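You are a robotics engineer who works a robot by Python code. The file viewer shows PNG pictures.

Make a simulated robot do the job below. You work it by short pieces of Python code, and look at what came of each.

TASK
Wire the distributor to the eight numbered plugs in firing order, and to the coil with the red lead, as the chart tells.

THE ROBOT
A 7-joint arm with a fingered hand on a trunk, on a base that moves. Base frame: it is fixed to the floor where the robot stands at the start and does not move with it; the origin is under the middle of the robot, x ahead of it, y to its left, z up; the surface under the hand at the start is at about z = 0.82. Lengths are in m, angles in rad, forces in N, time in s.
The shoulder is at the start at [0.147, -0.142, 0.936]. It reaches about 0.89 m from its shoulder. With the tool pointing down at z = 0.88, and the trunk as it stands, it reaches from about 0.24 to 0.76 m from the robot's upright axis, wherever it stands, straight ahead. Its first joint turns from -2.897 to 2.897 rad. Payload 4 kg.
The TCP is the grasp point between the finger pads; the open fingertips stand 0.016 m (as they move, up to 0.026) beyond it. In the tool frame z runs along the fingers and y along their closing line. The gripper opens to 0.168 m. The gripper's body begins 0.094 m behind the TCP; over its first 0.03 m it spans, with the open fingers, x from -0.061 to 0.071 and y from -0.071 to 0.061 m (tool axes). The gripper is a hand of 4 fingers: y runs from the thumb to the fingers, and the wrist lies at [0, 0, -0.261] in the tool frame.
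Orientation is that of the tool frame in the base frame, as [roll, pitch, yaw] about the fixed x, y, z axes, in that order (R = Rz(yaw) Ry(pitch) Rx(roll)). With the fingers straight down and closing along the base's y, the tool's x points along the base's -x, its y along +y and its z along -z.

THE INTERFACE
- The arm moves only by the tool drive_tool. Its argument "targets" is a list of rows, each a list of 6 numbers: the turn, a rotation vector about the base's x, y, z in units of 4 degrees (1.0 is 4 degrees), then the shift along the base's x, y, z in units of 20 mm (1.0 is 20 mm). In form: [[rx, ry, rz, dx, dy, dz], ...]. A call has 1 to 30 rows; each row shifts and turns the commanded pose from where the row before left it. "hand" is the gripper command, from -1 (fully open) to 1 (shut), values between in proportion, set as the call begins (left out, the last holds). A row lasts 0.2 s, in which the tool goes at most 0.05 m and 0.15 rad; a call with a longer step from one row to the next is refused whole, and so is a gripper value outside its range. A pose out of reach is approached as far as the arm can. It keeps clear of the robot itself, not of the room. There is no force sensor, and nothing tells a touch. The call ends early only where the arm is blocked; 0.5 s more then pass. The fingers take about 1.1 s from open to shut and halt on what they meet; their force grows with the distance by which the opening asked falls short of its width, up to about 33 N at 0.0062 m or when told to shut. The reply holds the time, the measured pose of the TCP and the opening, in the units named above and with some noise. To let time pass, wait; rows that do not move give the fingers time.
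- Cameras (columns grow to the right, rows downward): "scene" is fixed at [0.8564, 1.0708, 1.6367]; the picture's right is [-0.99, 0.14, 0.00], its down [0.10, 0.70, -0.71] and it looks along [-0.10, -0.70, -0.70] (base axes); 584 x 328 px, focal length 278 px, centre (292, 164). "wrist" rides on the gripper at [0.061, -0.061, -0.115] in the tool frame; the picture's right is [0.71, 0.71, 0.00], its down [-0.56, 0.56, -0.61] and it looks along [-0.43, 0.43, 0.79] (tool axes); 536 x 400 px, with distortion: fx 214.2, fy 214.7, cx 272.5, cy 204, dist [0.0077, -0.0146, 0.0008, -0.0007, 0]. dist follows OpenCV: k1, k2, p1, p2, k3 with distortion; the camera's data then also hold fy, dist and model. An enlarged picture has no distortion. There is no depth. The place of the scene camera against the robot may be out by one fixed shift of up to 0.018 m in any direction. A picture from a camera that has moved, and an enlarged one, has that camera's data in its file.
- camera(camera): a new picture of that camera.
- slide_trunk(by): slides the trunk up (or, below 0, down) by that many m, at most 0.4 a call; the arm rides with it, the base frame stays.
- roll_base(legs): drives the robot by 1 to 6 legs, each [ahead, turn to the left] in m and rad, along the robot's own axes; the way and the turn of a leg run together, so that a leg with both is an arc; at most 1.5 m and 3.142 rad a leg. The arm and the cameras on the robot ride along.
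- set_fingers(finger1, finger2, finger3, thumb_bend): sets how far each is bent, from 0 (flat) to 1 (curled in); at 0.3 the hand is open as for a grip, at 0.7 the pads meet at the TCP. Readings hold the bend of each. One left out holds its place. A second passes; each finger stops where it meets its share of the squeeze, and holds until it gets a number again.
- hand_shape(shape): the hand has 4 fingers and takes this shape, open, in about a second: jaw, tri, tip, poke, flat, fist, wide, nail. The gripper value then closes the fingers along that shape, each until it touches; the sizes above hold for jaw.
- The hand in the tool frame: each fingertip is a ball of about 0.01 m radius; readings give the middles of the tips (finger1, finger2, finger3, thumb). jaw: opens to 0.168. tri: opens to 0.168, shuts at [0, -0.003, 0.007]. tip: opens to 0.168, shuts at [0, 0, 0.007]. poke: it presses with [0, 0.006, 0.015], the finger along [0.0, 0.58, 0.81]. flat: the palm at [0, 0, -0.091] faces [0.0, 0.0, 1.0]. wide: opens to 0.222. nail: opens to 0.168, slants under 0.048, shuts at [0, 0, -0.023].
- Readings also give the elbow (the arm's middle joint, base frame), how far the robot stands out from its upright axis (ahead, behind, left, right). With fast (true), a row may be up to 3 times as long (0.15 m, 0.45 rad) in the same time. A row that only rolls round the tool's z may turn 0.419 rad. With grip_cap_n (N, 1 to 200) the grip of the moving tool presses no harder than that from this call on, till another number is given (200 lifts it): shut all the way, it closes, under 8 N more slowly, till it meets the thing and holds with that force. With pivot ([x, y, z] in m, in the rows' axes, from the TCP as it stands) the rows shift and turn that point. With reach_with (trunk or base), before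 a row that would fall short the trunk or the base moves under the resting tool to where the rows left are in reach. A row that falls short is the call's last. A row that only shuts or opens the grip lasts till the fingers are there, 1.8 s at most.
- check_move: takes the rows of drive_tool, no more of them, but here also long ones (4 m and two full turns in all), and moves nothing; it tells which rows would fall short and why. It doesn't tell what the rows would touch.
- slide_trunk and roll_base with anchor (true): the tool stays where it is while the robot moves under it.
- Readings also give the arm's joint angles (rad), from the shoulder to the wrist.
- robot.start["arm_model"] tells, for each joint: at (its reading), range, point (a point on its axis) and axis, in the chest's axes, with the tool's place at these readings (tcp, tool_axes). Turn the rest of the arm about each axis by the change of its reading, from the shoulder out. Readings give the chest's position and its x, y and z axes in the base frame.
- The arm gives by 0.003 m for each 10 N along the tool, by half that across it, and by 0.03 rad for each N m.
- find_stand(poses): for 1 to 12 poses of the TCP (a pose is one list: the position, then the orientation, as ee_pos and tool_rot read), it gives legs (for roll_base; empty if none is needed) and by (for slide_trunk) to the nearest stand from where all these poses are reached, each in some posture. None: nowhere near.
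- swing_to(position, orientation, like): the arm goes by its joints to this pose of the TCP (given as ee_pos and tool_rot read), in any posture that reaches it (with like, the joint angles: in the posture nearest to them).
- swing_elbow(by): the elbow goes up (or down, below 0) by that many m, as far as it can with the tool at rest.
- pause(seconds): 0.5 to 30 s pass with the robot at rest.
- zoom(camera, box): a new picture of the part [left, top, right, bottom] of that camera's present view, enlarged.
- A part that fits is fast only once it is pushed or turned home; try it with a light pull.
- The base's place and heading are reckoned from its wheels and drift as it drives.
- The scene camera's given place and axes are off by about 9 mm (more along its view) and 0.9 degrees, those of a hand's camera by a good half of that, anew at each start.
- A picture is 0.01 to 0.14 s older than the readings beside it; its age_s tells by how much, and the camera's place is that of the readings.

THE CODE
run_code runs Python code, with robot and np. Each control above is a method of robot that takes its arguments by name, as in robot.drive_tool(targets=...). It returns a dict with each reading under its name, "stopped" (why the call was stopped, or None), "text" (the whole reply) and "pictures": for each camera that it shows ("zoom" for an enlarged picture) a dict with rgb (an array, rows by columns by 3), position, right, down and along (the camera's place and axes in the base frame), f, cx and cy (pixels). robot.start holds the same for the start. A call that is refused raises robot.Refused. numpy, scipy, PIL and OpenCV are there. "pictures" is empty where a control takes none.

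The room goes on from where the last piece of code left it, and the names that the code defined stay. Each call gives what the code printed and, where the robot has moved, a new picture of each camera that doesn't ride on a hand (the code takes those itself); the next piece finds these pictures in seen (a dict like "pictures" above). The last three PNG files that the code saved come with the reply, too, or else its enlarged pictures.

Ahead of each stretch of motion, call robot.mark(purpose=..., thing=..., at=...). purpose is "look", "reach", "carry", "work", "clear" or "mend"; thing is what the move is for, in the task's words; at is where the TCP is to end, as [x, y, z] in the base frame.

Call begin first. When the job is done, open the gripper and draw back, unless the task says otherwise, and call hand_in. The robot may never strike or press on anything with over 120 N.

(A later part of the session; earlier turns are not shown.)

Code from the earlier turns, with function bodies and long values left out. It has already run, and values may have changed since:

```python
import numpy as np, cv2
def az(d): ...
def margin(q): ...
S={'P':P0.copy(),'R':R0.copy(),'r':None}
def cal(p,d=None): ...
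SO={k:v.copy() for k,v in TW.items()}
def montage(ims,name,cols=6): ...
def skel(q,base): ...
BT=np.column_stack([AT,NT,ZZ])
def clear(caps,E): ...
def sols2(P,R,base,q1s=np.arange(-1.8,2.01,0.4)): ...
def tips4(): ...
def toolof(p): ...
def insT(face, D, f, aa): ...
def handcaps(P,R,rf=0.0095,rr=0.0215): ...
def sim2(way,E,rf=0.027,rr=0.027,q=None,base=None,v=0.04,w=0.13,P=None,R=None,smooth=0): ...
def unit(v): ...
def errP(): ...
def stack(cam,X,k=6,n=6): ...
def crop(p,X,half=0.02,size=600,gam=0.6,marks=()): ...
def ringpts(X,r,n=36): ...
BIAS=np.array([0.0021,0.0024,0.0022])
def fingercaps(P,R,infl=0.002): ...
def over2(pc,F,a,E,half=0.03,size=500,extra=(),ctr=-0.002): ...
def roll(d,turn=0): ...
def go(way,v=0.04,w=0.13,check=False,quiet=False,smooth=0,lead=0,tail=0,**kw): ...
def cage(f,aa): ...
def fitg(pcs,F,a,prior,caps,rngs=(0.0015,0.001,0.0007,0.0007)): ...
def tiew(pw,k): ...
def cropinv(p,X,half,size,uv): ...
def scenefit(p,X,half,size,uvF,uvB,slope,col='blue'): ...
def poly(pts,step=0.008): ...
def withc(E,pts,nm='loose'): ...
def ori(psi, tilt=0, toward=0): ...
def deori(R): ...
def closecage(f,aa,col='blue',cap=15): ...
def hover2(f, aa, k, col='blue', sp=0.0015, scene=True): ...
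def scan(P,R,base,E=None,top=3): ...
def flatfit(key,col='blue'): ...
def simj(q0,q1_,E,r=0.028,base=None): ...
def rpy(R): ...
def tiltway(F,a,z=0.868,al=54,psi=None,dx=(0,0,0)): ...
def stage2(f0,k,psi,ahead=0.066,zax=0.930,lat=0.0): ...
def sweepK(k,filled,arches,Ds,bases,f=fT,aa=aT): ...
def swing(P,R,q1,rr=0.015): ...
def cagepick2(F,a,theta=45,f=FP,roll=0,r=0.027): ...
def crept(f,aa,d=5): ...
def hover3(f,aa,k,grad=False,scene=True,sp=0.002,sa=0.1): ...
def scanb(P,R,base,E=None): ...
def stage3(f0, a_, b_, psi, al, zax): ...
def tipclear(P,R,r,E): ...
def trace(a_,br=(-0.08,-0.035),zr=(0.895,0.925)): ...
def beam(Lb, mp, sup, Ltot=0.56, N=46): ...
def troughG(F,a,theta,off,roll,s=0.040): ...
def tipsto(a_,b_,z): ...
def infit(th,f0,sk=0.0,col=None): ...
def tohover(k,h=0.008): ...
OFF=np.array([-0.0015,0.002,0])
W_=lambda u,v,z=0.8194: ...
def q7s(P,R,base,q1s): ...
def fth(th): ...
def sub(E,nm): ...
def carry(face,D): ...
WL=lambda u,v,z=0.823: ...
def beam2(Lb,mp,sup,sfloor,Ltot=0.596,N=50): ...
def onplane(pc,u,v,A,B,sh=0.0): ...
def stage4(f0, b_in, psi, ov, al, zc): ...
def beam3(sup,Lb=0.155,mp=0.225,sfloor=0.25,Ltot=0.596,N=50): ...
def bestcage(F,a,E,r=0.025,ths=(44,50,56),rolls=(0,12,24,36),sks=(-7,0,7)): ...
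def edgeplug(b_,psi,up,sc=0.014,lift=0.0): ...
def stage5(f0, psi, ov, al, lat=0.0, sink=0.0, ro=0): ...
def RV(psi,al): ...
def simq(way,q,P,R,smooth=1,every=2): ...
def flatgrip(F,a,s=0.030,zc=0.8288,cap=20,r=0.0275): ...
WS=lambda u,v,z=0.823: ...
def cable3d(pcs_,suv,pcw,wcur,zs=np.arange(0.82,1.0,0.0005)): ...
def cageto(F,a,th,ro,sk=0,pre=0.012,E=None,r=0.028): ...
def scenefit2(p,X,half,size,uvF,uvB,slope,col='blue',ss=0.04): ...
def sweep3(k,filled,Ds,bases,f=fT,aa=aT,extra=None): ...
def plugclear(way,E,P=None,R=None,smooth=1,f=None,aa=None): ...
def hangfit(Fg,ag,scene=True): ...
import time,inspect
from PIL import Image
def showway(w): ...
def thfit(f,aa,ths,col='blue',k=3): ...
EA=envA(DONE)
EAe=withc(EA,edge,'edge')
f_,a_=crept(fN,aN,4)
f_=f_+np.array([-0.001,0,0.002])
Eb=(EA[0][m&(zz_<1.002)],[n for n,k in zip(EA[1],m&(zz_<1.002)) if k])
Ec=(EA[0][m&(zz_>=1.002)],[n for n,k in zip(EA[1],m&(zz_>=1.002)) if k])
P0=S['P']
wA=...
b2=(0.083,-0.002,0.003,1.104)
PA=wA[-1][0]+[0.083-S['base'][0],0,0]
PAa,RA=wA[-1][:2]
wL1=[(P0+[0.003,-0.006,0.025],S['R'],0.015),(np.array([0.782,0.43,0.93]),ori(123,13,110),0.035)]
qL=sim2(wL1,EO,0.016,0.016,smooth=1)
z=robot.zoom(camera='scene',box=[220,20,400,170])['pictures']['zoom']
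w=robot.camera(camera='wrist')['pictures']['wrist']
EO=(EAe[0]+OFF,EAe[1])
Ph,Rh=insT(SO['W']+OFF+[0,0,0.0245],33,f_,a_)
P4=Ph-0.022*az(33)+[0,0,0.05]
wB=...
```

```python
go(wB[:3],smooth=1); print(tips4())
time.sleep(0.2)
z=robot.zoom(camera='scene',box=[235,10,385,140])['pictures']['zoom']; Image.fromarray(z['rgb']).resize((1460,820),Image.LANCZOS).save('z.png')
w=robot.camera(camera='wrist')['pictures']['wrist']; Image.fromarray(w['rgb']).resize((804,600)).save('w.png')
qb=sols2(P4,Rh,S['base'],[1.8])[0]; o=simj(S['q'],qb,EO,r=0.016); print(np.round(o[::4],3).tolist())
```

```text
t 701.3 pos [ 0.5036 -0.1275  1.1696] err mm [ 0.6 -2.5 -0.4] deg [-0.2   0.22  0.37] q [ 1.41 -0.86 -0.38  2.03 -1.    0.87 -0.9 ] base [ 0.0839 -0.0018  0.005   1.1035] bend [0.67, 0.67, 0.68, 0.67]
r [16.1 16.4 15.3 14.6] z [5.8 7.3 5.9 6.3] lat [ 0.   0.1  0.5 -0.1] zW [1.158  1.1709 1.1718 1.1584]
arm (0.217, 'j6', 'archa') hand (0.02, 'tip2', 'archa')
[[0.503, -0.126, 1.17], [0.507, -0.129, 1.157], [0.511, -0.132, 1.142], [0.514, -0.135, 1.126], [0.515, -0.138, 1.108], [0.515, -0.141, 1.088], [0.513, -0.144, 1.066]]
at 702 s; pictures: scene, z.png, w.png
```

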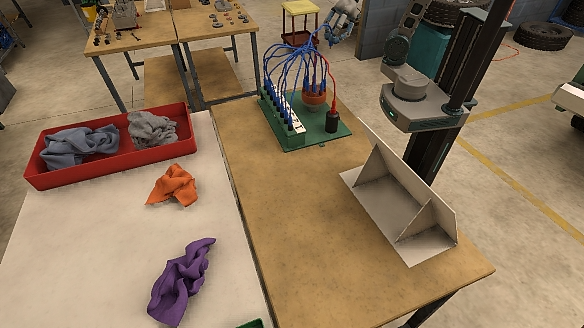

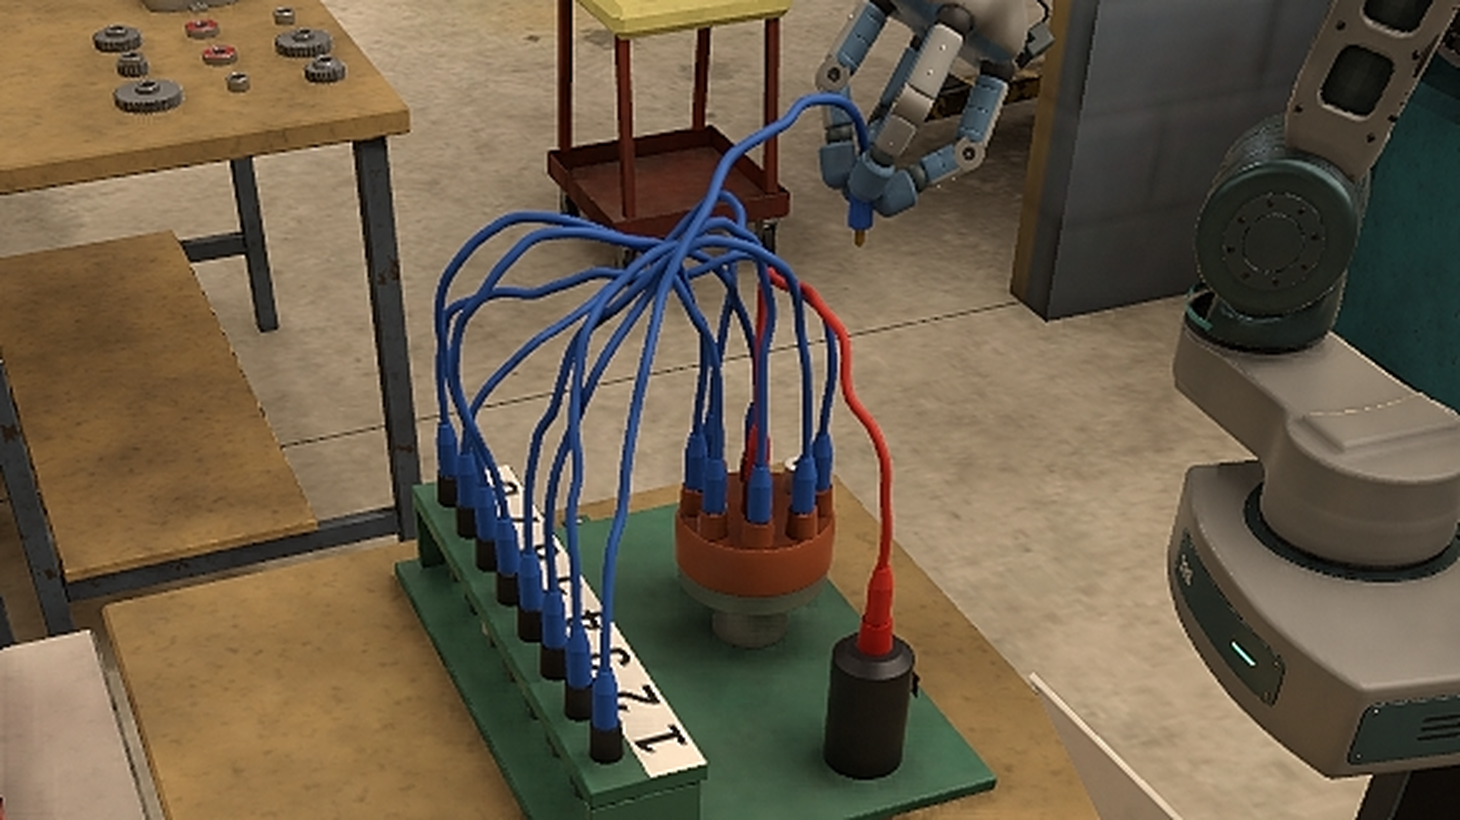

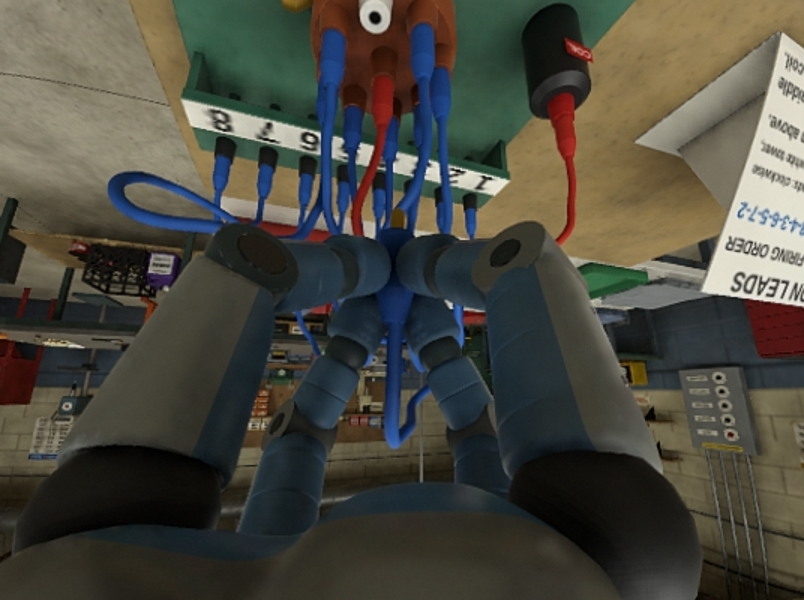

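```python
swing(P4,Rh,1.8,rr=0.016); print(tips4())
time.sleep(0.3)
z=robot.zoom(camera='scene',box=[250,25,370,130])['pictures']['zoom']; Image.fromarray(z['rgb']).resize((1460,820),Image.LANCZOS).save('z.png')
w=robot.camera(camera='wrist')['pictures']['wrist']; Image.fromarray(w['rgb']).resize((1072,800)).save('w.png')
f1,a1,ims=hover3(f_,a_,'W',grad=True,sa=0.08) if False else (None,None,None)
B=S['Rm']@BT; F0=S['Pm']+B@f_; a0=B@a_
pw=stack('wrist',F0+0.004*a0,k=4,n=2); pcw=cal(pw); Pp,Rp=toolof(pw); ps=cal(stack('scene',F0,n=3))
F,a,info=fitg([pcw],F0,a0,lambda F,a:np.r_[(F-F0)/0.002,(a-a0)/0.1],fingercaps(Pp,Rp,0.0005),rngs=(0.002,0.0015,0.001,0.0007))
B=Rp@BT; f1=B.T@(F-Pp); a1=B.T@a; print(np.round(f1*1000,1),np.degrees(np.arctan2(a1[0],a1[2])),np.degrees(np.arcsin(a1[1])),info); cage(f1,a1)
montage([over2(pcw,F,a,None,half=0.028,size=500,ctr=0.0),over2(ps,F-OFF,a,None,half=0.028,size=500,ctr=0.0)],'m.png',2)
```

```text
arm (0.218, 'j6', 'archa') hand (0.021, 'tip2', 'archa')
t 706.2 pos [ 0.5135 -0.1434  1.0668] err mm [0.3 0.1 0.7] deg [0.05 0.05 0.1 ] q [ 1.76 -1.31 -0.1   2.18 -0.69  0.52 -1.3 ] base [ 0.0837 -0.0016  0.0049  1.1036] bend [0.67, 0.67, 0.68, 0.67]
r [16.1 15.7 13.4 14.6] z [5.8 5.9 6.7 6.3] lat [ 0.  -0.2 -0.3 -0.1] zW [1.055  1.0694 1.0677 1.0555]
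[16.9  1.2 31. ] 46.279619732446484 7.633846009852171 [(27, 0.12)]
front s 21.5 off -13.7 lat 10.9; rear s 36.4 off 0.9 lat 10.3;
at 709 s; pictures: scene, z.png, w.png, m.png
```

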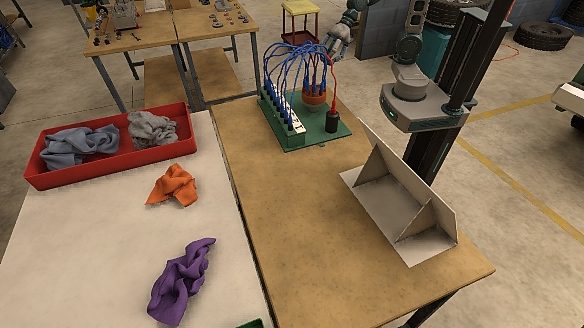

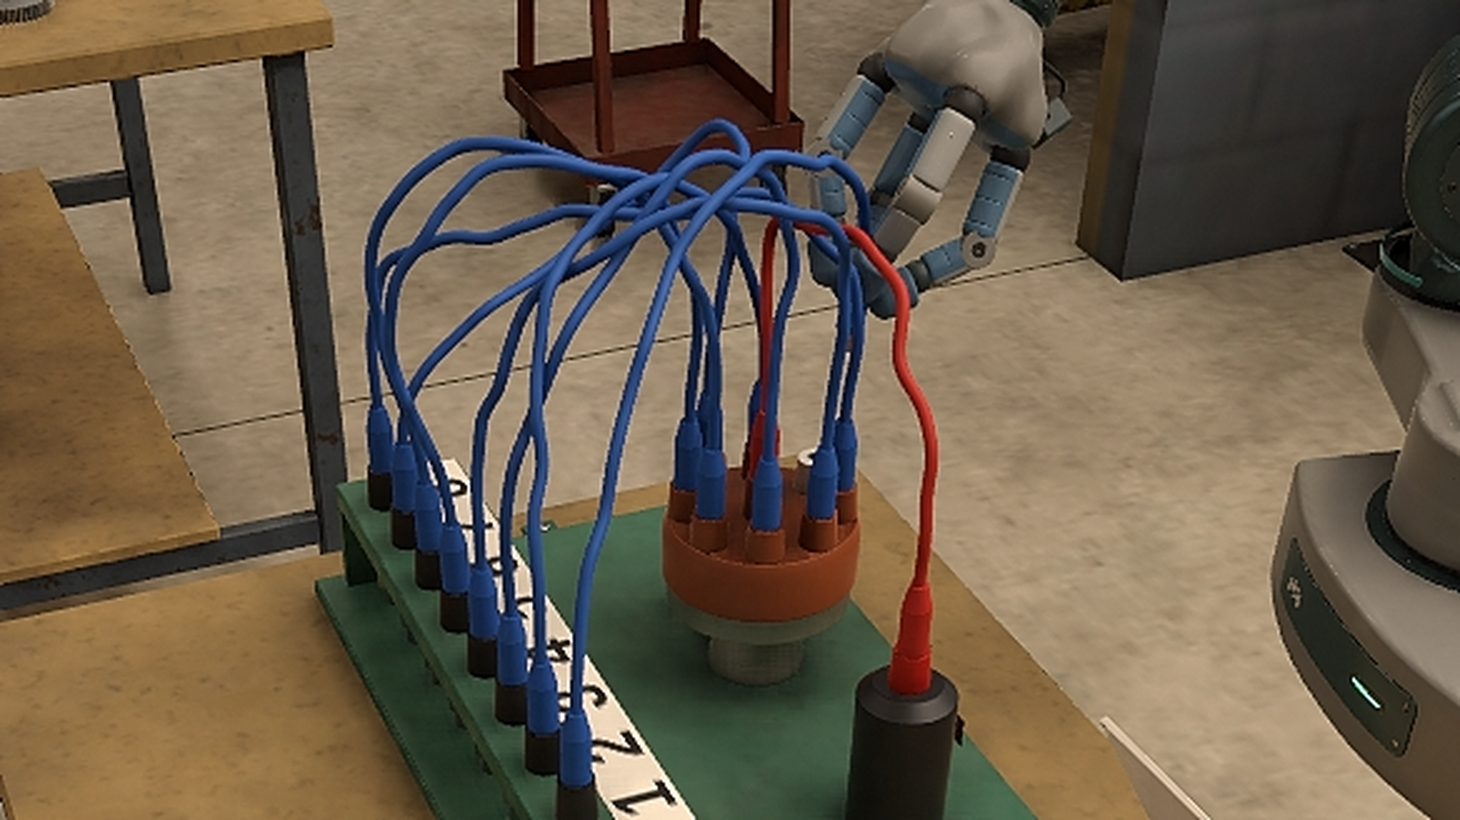

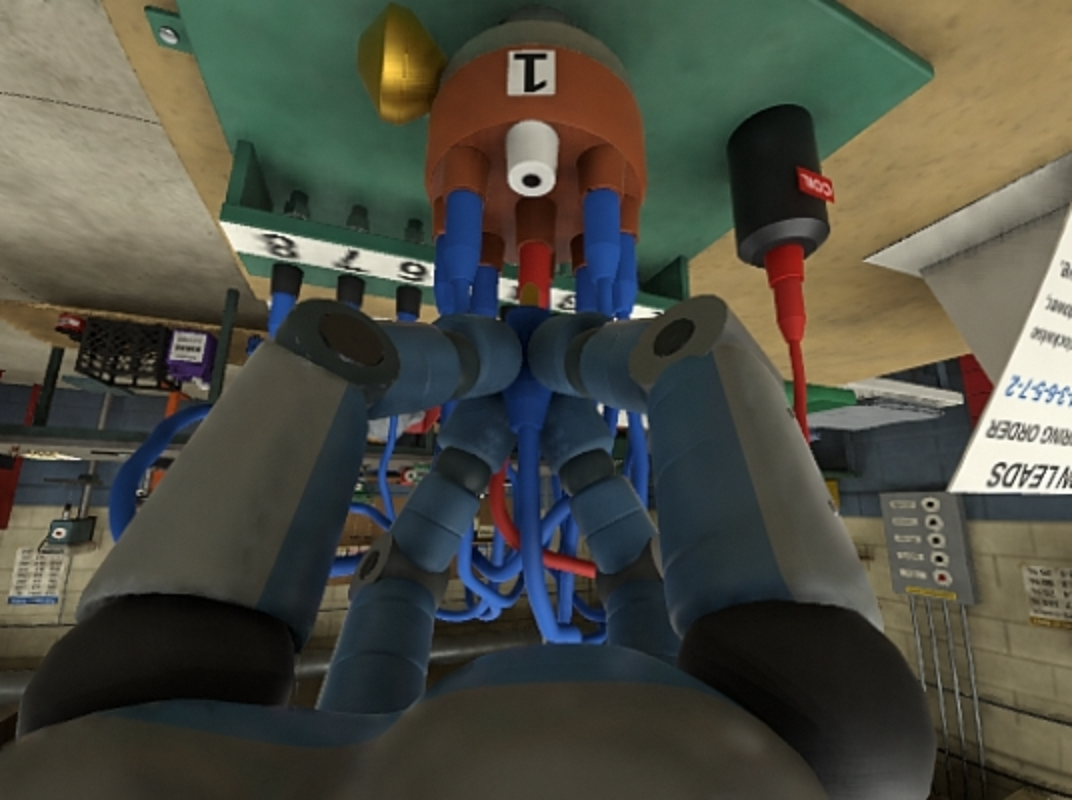

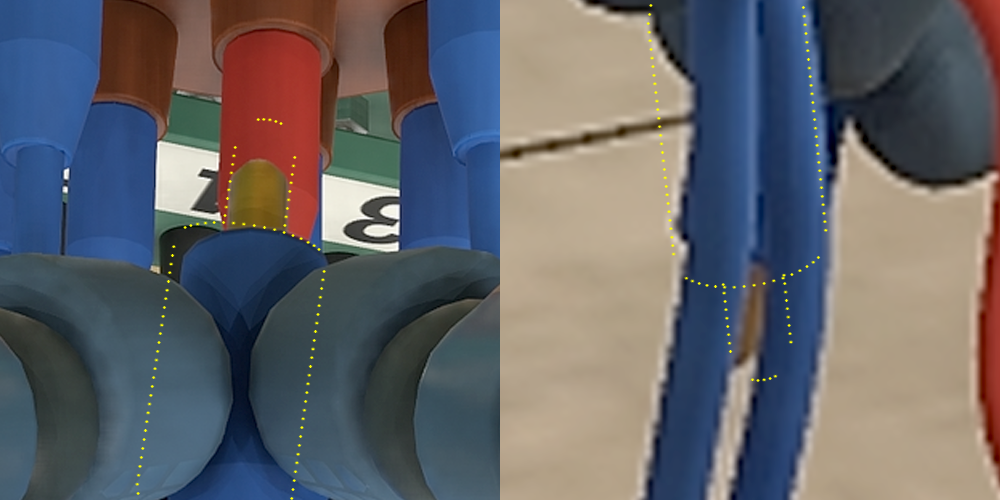

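```python
ims=[]
for th in (28,31,34):
    t=np.radians(th); u=unit([np.sin(t),0.02,np.cos(t)]); B=Rp@BT; F0=Pp+B@np.array([0.0133+(th-32)*0.0003,0.001,0.0318]); a0=B@u
    F,a,info=fitg([pcw],F0,a0,lambda F,a:np.r_[(F-F0)/0.002,(a-a0)/0.04],fingercaps(Pp,Rp,0.0005),rngs=(0.002,0.0015,0.001,0.0007))
    f1=B.T@(F-Pp); a1=B.T@a; print(np.round(f1*1000,1),'%.1f %.1f'%(np.degrees(np.arctan2(a1[0],a1[2])),np.degrees(np.arcsin(a1[1]))),info); cage(f1,a1)
    ims.append(over2(pcw,F,a,None,half=0.028,size=450,ctr=-0.004))
    if th==31: f_,a_=f1,a1; i2=over2(ps,F-OFF,a,None,half=0.028,size=450,ctr=0.0)
montage(ims+[i2],'m.png',2)
```

```text
[14.   1.7 31.2] 29.1 0.5 [(49, 0.06)]
front s 23.5 off -9.5 lat 10.9; rear s 33.6 off 9.0 lat 10.3; 
[14.   1.7 31.3] 29.2 0.5 [(49, 0.07)]
front s 23.6 off -9.5 lat 10.9; rear s 33.6 off 9.0 lat 10.3; 
[14.   1.6 31.3] 29.3 0.5 [(49, 0.06)]
front s 23.5 off -9.6 lat 10.9; rear s 33.6 off 8.9 lat 10.3;
at 709 s; pictures: m.png
```

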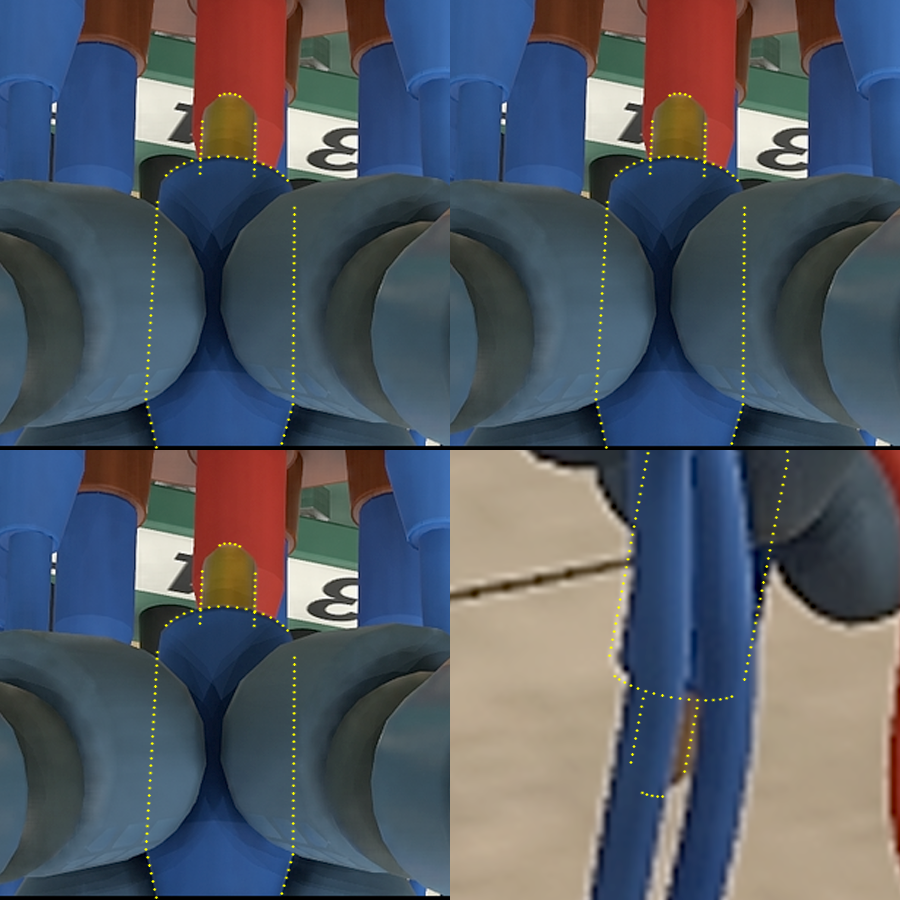

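```python
mA=np.array([n.startswith('arch') for n in EA[1]]); Ea=(EA[0][mA],[n for n,k in zip(EA[1],mA) if k])
f_=f_+np.array([-0.0005,0,0.0005])
for D in (28,31,34,37,40):
    P,R=insT(SO['W'],D,f_,a_)
    print(D,[(round(clear(handcaps(P,R,r,r),Eb)[0]*1000,1),)+clear(handcaps(P,R,r,r),Eb)[1:]+(round(clear(handcaps(P,R,r,r),Ec)[0]*1000,1),)+clear(handcaps(P,R,r,r),Ec)[1:]+(round(clear(handcaps(P,R,r,r),Ea)[0]*1000,1),)+clear(handcaps(P,R,r,r),Ea)[1:] for r in (0.0145,0.021)])
Ph,Rh=insT(SO['W']+OFF+[0,0,0.0245],33,f_,a_); print(Ph,deori(Rh))
way=[(Ph+[0,0,0.012]-0.012*az(33),Rh,0.018),(Ph,Rh,0.008)]
sim2(way,EO,0.015,0.015,smooth=1); print(plugclear(way,EO)); go(way,check=True,smooth=1)
```

```text
28 [(-1.6, 'tip3', 'Pg', -10.0, 'dist2', 'Pa', -7.3, 'prox2', 'archa'), (-5.8, 'tip3', 'Pg', -9.3, 'dist2', 'Pa', -10.2, 'dist2', 'archa')]
31 [(-1.5, 'tip3', 'Pg', -9.2, 'dist2', 'Pa', -5.6, 'prox2', 'archa'), (-5.5, 'tip3', 'Pg', -10.1, 'dist3', 'Pg', -9.0, 'dist2', 'archa')]
34 [(-1.3, 'tip3', 'Pg', -8.2, 'dist3', 'Pg', -4.6, 'dist3', 'archg'), (-5.0, 'tip3', 'Pg', -10.3, 'dist2', 'Pa', -7.9, 'dist3', 'archg')]
37 [(-0.9, 'tip3', 'Pg', -9.7, 'dist3', 'Pg', -6.2, 'dist3', 'archg'), (-4.2, 'tip3', 'Pg', -10.3, 'dist3', 'Pg', -8.7, 'dist3', 'archg')]
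40 [(-0.6, 'tip3', 'Pg', -9.4, 'dist3', 'Pg', -7.9, 'dist3', 'archg'), (-4.1, 'tip2', 'Pa', -9.0, 'dist3', 'Pg', -9.2, 'dist3', 'archg')]
[ 0.5352 -0.1295  1.0161] (np.float64(214.1), np.float64(29.2), np.float64(33.0))
rows 3 unreached 0 margin 0.38 skel 0.477 arm (0.148, 'j6', 'archa') hand (-0.0041, 'dist2', 'archa', array([ 0.535, -0.13 ,  1.016])) q [ 1.59 -1.37 -0.01  2.16 -0.43  0.58 -1.29]
(0.006029877846428914, 'plug', 'tW', [0.535, -0.13, 1.016])
6 every row is in reach
fingertips at the last pose, as now bent (base frame): [[0.523, -0.124, 1.005], [0.539, -0.114, 1.016], [0.55, -0.131, 1.016], [0.536, -0.142, 1.006]]
at 712 s; pictures: scene
```

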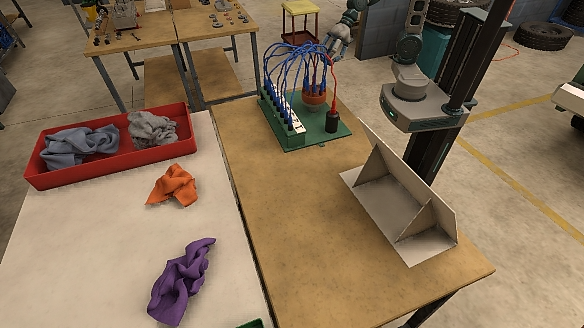

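```python
ff,aa_=crept(f_,a_,-1.5)
Ph,Rh=insT(SO['W']+OFF+[0,0,0.0245],34,ff,aa_); print(Ph,deori(Rh))
way=[(Ph+[0,0,0.012]-0.012*az(34),Rh,0.018),(Ph,Rh,0.008)]
go(way,smooth=1); print(tips4()); time.sleep(0.2)
f_,a_,ims=hover3(f_,a_,'W',grad=True,sa=0.05)
montage(ims,'m.png',2)
w=robot.camera(camera='wrist')['pictures']['wrist']; Image.fromarray(w['rgb']).resize((1072,800)).save('w.png')
z=robot.zoom(camera='scene',box=[290,35,360,105])['pictures']['zoom']; Image.fromarray(z['rgb']).resize((1460,820),Image.LANCZOS).save('z.png')
```

```text
[ 0.5351 -0.1296  1.016 ] (np.float64(215.1), np.float64(30.7), np.float64(34.0))
t 715.6 pos [ 0.5355 -0.1313  1.016 ] err mm [ 0.4 -1.7  0. ] deg [ 0.17 -0.12  0.08] q [ 1.6  -1.35 -0.01  2.17 -0.47  0.55 -1.31] base [ 0.0835 -0.0017  0.0049  1.1036] bend [0.67, 0.67, 0.68, 0.67]
r [16.1 15.9 13.4 13.9] z [5.8 7.  6.7 5.9] lat [ 0.   0.4 -0.3 -0.1] zW [1.0051 1.0155 1.0151 1.006 ]
wrist hole off [-1.3  0.3  0. ] 105
dl 1.2 face [14.1  1.3 31.4] theta 31.2 skew -1.2 [(47, 0.1)] r [16.1 15.9 13.4 13.9] z [5.8 7.  6.7 5.9] lat 
front s 23.7 off -10.2 lat 10.6; rear s 33.5 off 8.0 lat 10.6; 
tip-hole [-0.9 -1.9  9.6] lean [ 0.8 -1.6] los [ 0.7143  0.4458 -0.5396]
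at 719 s; pictures: scene, m.png, w.png, z.png
```

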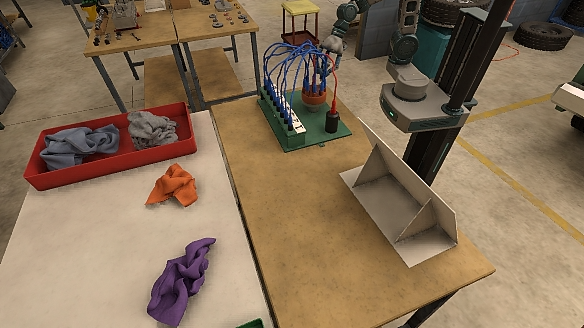

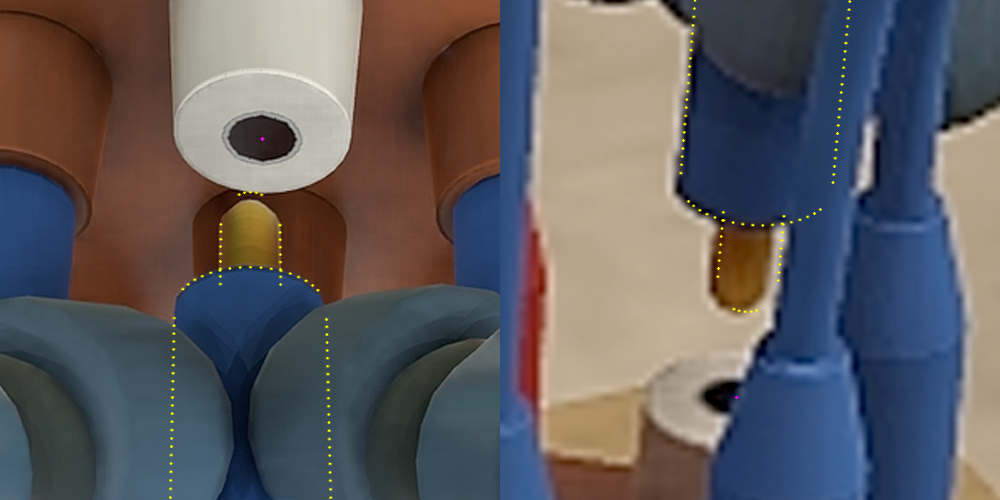

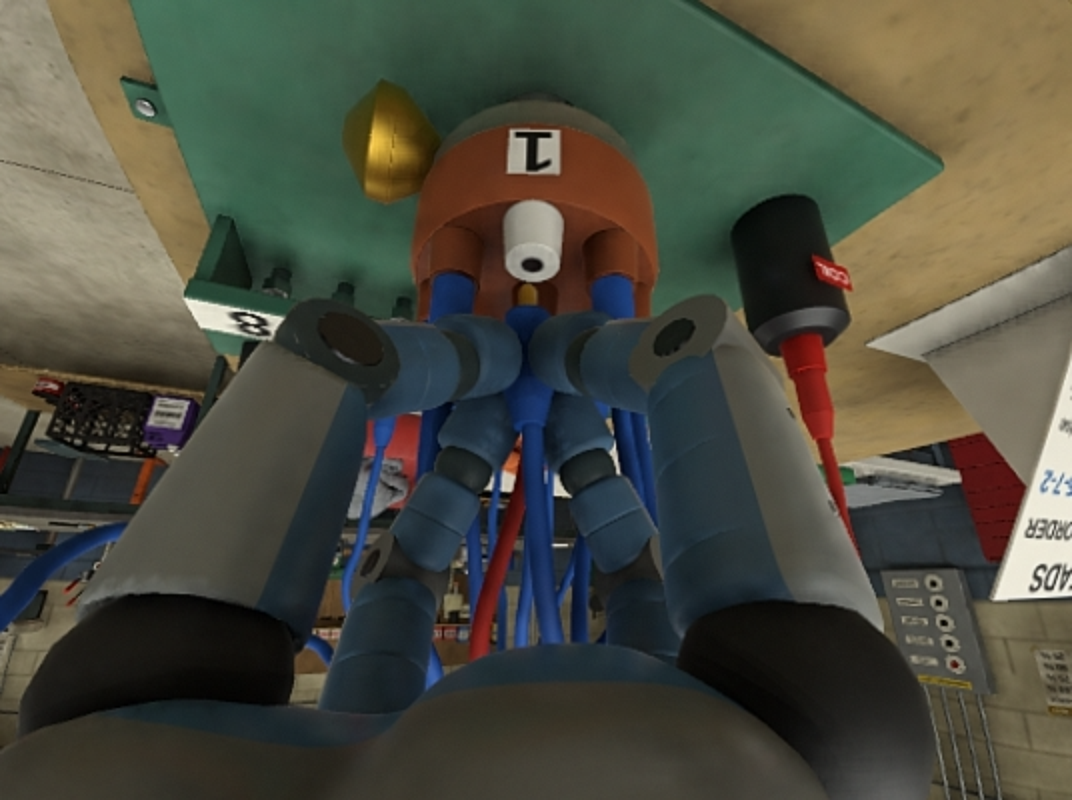

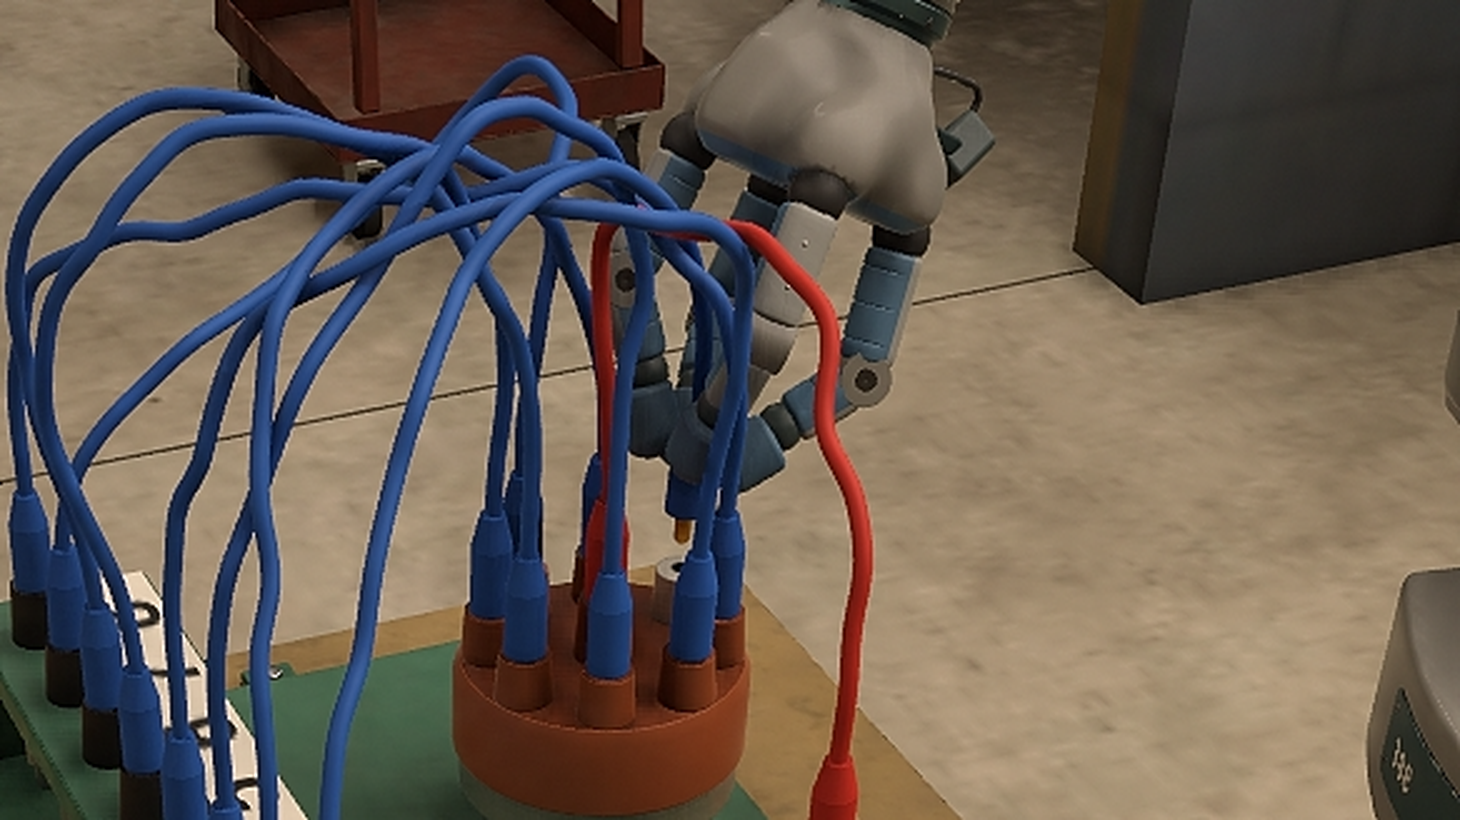

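```python
t=np.radians(28.7); f1=np.array([0.0135,0.0013,0.0321]); a1=unit([np.sin(t),-0.015,np.cos(t)])
B=S['Rm']@BT; pw=stack('wrist',S['Pm']+B@(f1+0.008*a1),k=4,n=3); Pp,Rp=toolof(pw); B=Rp@BT
pcw,dw=tiew(pw,'W'); Pp=Pp-dw; F0=Pp+B@f1; a0=B@a1; ps=cal(stack('scene',F0,n=4))
F,a,info=fitg([pcw,ps],F0,a0,lambda F,a:np.r_[(F-F0)/0.002,(a-a0)/0.02],fingercaps(Pp,Rp,0.0005),rngs=(0.001,0.0006,0.0005,0.0005))
f_=B.T@(F-Pp); a_=B.T@a; print(np.round(f_*1000,1),'%.1f %.1f'%(np.degrees(np.arctan2(a_[0],a_[2])),np.degrees(np.arcsin(a_[1]))),info); cage(f_,a_)
print('tip-hole',np.round((F+0.0155*a-SO['W'])*1000,1),'lean',np.round(np.degrees(a[:2]),1))
S['F'],S['a'],S['Pp']=F,a,Pp
ex=[SO['W']+[0,0,z] for z in (0,0.005,0.01)]
montage([over2(pcw,F,a,None,half=0.024,size=600,extra=ex,ctr=0.01),over2(ps,F,a,None,half=0.024,size=600,extra=ex+list(ringpts(SO['W'],0.0104,32)),ctr=0.01)],'m.png',2)
```

```text
wrist hole off [-1.5  0.2  0. ] 106
numpy/_core/fromnumeric.py:3860: RuntimeWarning: Mean of empty slice.
  return _methods._mean(a, axis=axis, dtype=dtype,
numpy/_core/_methods.py:144: RuntimeWarning: invalid value encountered in scalar divide
  ret = ret.dtype.type(ret / rcount)
[14.3  1.1 30.2] 27.8 -1.9 [(43, 0.06), (0, nan)]
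front s 23.3 off -8.0 lat 10.6; rear s 32.0 off 10.8 lat 10.6; 
tip-hole [-0.4 -2.2 10.5] lean [ 4.  -0.2]
at 719 s; pictures: m.png
```

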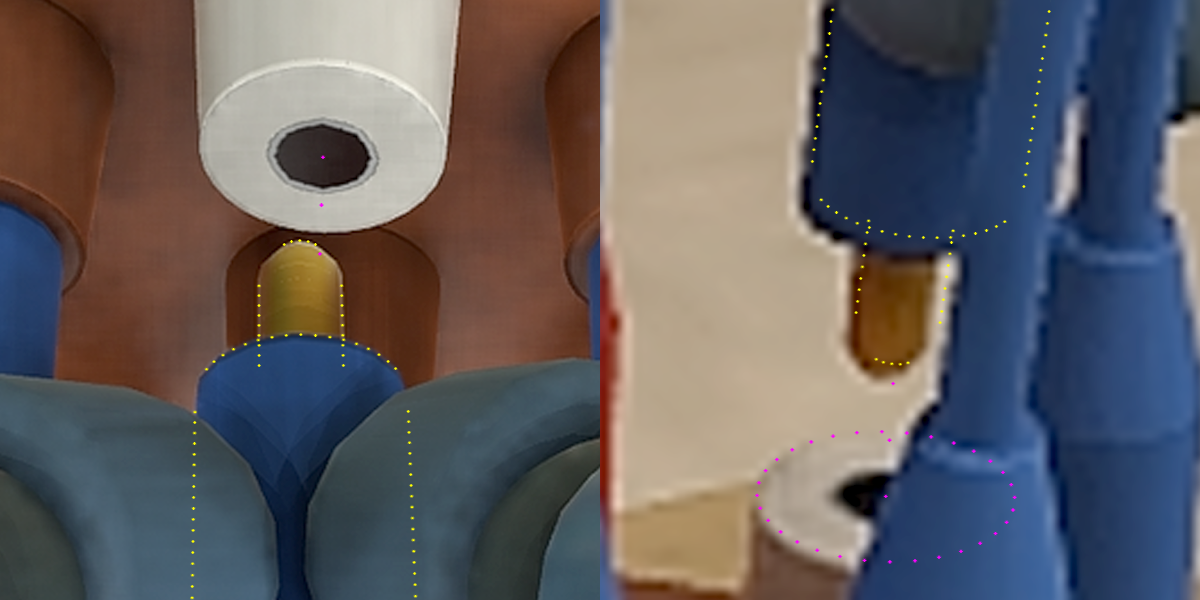

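```python
los=unit(F-pcw['position']); tip=F+0.00125*los+0.0155*a
S['a']=unit([0.033,0.018,-1]); S['F']=tip-0.0155*S['a']; f_=B.T@(S['F']-Pp)
P1,R1=tohover('W',h=0.006)
go([(P1,R1,0.004)],w=0.05); print(tips4()); time.sleep(0.2)
def fitW(th):
    t=np.radians(th); f1=np.array([0.0133,0.0012,0.0316]); a1=unit([np.sin(t),-0.015,np.cos(t)])
    B=S['Rm']@BT; pw=stack('wrist',S['Pm']+B@(f1+0.008*a1),k=4,n=3); Pp,Rp=toolof(pw); B=Rp@BT
    pcw,dw=tiew(pw,'W'); Pp=Pp-dw; F0=Pp+B@f1; a0=B@a1; ps=cal(stack('scene',F0,n=4)); los=unit(F0-pcw['position'])
    F,a,info=fitg([pcw],F0,a0,lambda F,a:np.r_[(F-F0)/0.002,(a-a0)/0.02,(F-F0)@los/0.0001],fingercaps(Pp,Rp,0.0005),rngs=(0.001,0.0006,0.0005,0.0005))
    f=B.T@(F-Pp); u=B.T@a; print(np.round(f*1000,1),'%.1f %.1f'%(np.degrees(np.arctan2(u[0],u[2])),np.degrees(np.arcsin(u[1]))),info); cage(f,u)
    print('tip-hole',np.round((F+0.0155*a-SO['W'])*1000,1),'lean',np.round(np.degrees(a[:2]),1))
    S['F'],S['a'],S['Pp'],S['los']=F,a,Pp,los
    ex=[SO['W']+[0,0,z] for z in (0,0.005,0.01)]
    montage([over2(pcw,F,a,None,half=0.024,size=600,extra=ex,ctr=0.01),over2(ps,F,a,None,half=0.024,size=600,extra=ex+list(ringpts(SO['W'],0.0104,32)),ctr=0.01)],'m.png',2)
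fitW(27.5)
```

```text
seated pose (np.float64(215.0), np.float64(28.6), np.float64(34.4)) (-0.009181025157676177, 'dist3', 'Pg') (-0.009998135415779154, 'dist3', 'Pg')
t 719.4 pos [ 0.5368 -0.1276  1.0132] err mm [ 0.6 -0.5  0.9] deg [ 0.32 -0.26 -0.18] q [ 1.57 -1.35 -0.01  2.16 -0.44  0.58 -1.29] base [ 0.0835 -0.0017  0.0049  1.1036] bend [0.67, 0.67, 0.68, 0.67]
r [16.1 15.9 13.4 13.9] z [5.8 7.  6.7 5.9] lat [ 0.   0.4 -0.3 -0.1] zW [1.0026 1.0123 1.0119 1.0033]
wrist hole off [-0.7  2.   0. ] 93
[13.2  1.3 31.6] 25.5 -1.9 [(42, 0.06)]
front s 24.3 off -8.7 lat 10.6; rear s 32.3 off 10.4 lat 10.6; 
tip-hole [0.  0.8 7.9] lean [3.9 0.1]
at 721 s; pictures: scene, m.png
```

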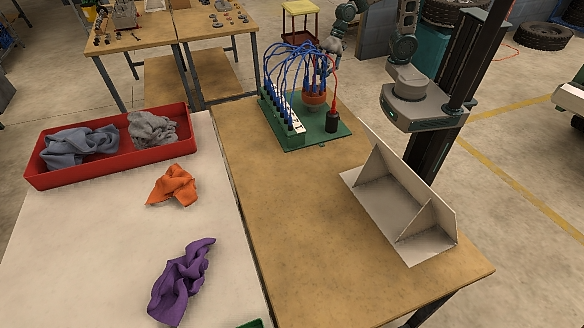

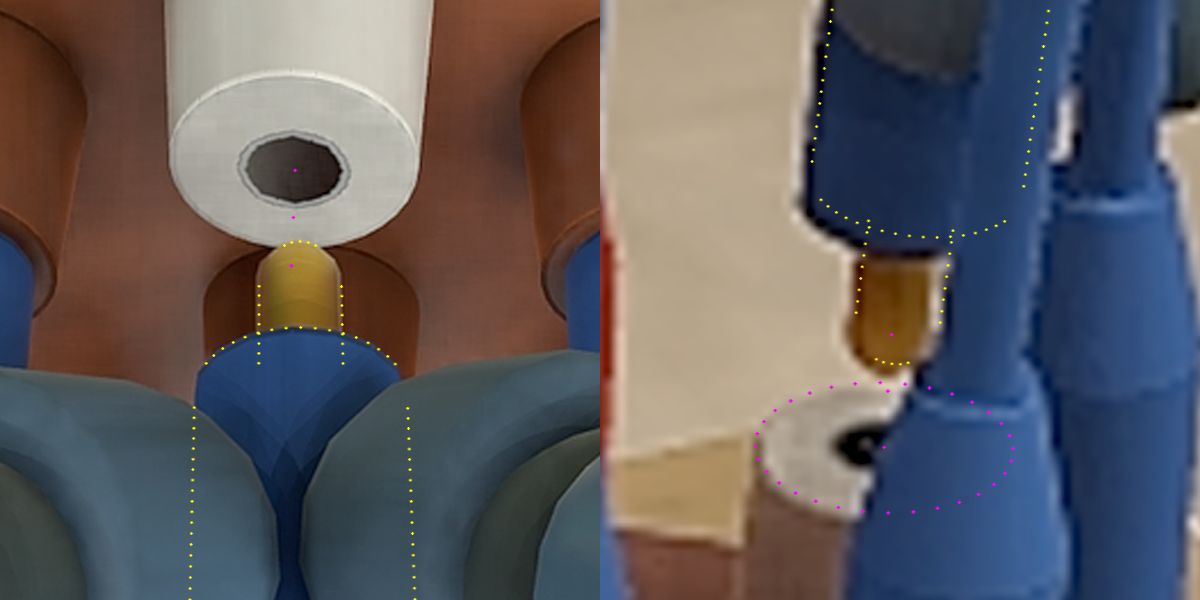

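```python
robot.mark(purpose='work',thing='last blue lead, into the white distributor tower',at=list(map(float,S['Pm']+[0.0017,-0.0004,-0.0228])))
S['e0']=errP()[2]; BIAS[:]=errP(); PW0=S['P'].copy()
go([(PW0+[-0.0009,-0.0015,-0.006],S['R'],0.004)],quiet=True); print(np.round(errP()*1000,1),tips4()); time.sleep(0.2)
pw=stack('wrist',SO['W']+[0,0,0.006],k=4,n=2); i1=crop(pw,SO['W']+[0,0,0.004],half=0.018,size=600,gam=0.8)
ps=stack('scene',SO['W'],n=4); i2=crop(ps,SO['W']+[0,0,0.008],half=0.024,size=600,gam=0.7,marks=list(ringpts(SO['W'],0.0037,16)))
montage([i1,i2],'m.png',2)
```

```text
[-0.5 -1.3  2. ] r [16.1 15.9 13.4 13.9] z [5.8 7.  6.7 5.9] lat [ 0.   0.4 -0.3 -0.1] zW [0.9976 1.0075 1.007  0.9984]
at 723 s; pictures: scene, m.png
```

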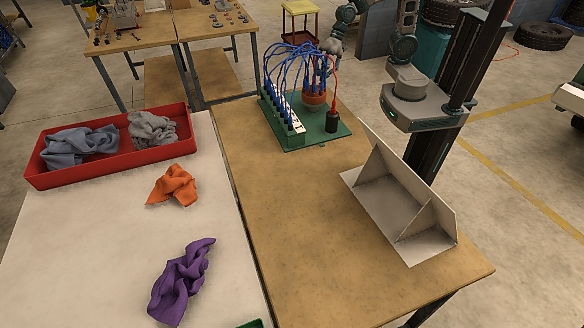

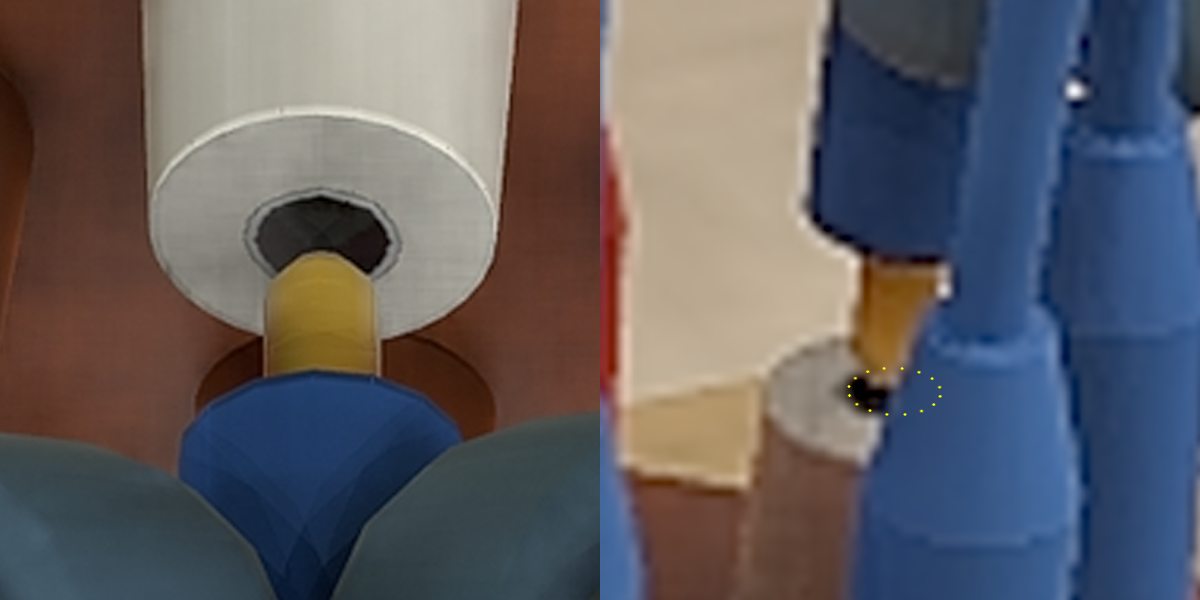

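```python
P1=S['P'].copy(); e1=errP().copy()
go([(P1+[0.0002,0.0001,-0.0045],S['R'],0.003),(P1+[0.0026,0.0013,-0.009],S['R'],0.003)],quiet=True); print(np.round(errP()*1000,1),tips4()); time.sleep(0.2)
pw=stack('wrist',SO['W']+[0,0,0.006],k=4,n=2); i1=crop(pw,SO['W']+[0,0,0.004],half=0.018,size=600,gam=0.8)
ps=stack('scene',SO['W'],n=4); i2=crop(ps,SO['W']+[0,0,0.012],half=0.024,size=600,gam=0.7,marks=list(ringpts(SO['W'],0.0085,16))+list(ringpts(SO['W']+[0,0,0.02],0.0085,16)))
montage([i1,i2],'m.png',2)
w=robot.camera(camera='wrist')['pictures']['wrist']; Image.fromarray(w['rgb']).resize((1072,800)).save('w.png')
```

```text
[-0.4 -0.4  2.7] r [16.1 15.9 13.4 13.9] z [5.8 7.  6.7 5.9] lat [ 0.   0.4 -0.3 -0.1] zW [0.9893 0.9992 0.9987 0.9901]
at 726 s; pictures: scene, m.png, w.png
```

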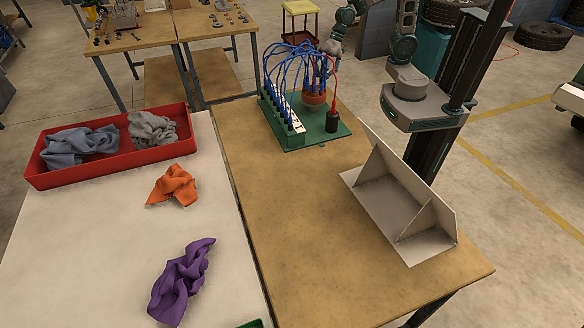

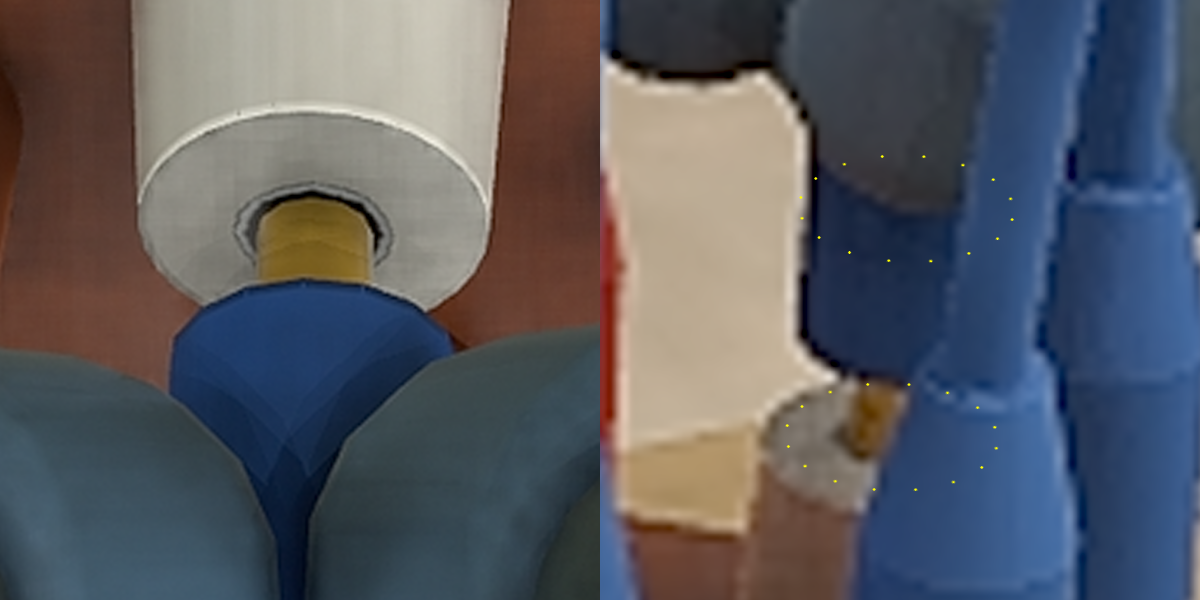

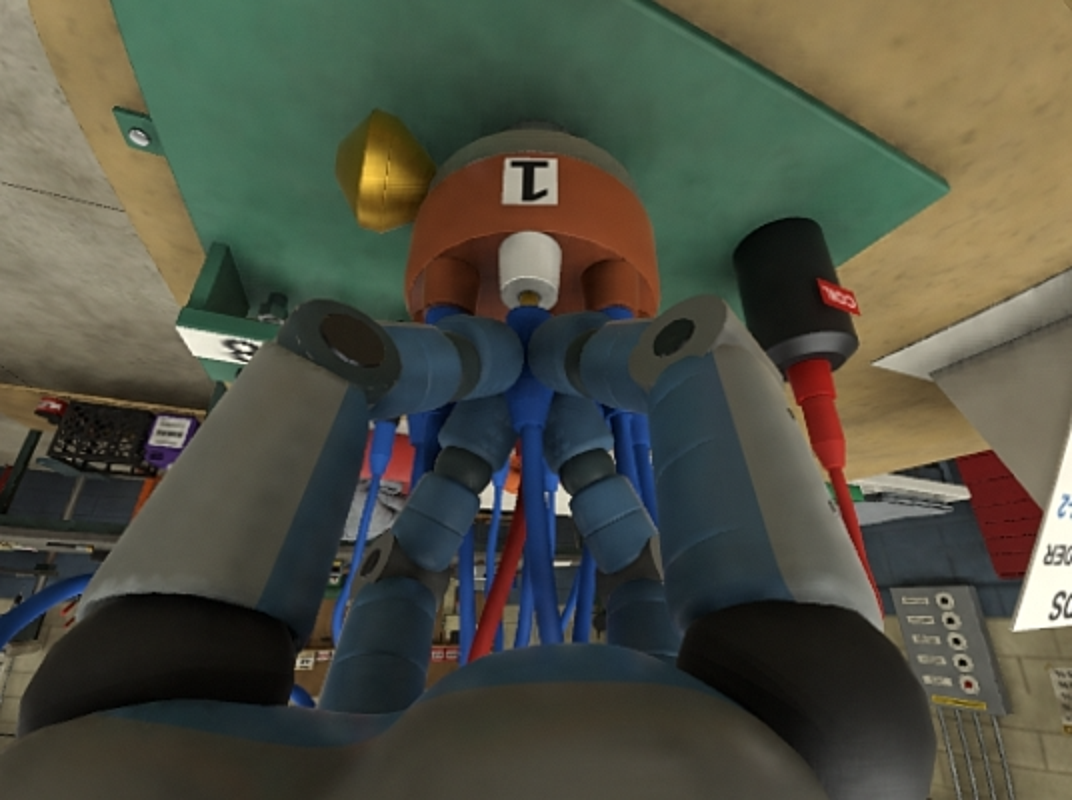

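```python
P2=S['P'].copy(); z0=S['Pm'][2]
go([(P2+[0.0008,0.0003,-0.0095-0.008],S['R'],0.004)],quiet=True); print('moved %.1f'%((S['Pm'][2]-z0)*1000),np.round(errP()*1000,1),tips4()); time.sleep(0.2)
pw=stack('wrist',SO['W']+[0,0,0.006],k=4,n=2); i1=crop(pw,SO['W']+[0,0,0.004],half=0.018,size=600,gam=0.8)
ps=stack('scene',SO['W'],n=4); i2=crop(ps,SO['W']+[0,0,0.012],half=0.024,size=600,gam=0.7,marks=list(ringpts(SO['W'],0.0085,16)))
montage([i1,i2],'m.png',2)
```

```text
moved -9.8 [ 0.  -1.7 10.4] r [15.9 15.9 13.4 13.9] z [4.9 7.  6.7 5.9] lat [ 0.   0.4 -0.3 -0.1] zW [0.9803 0.9894 0.989  0.9804]
at 728 s; pictures: scene, m.png
```

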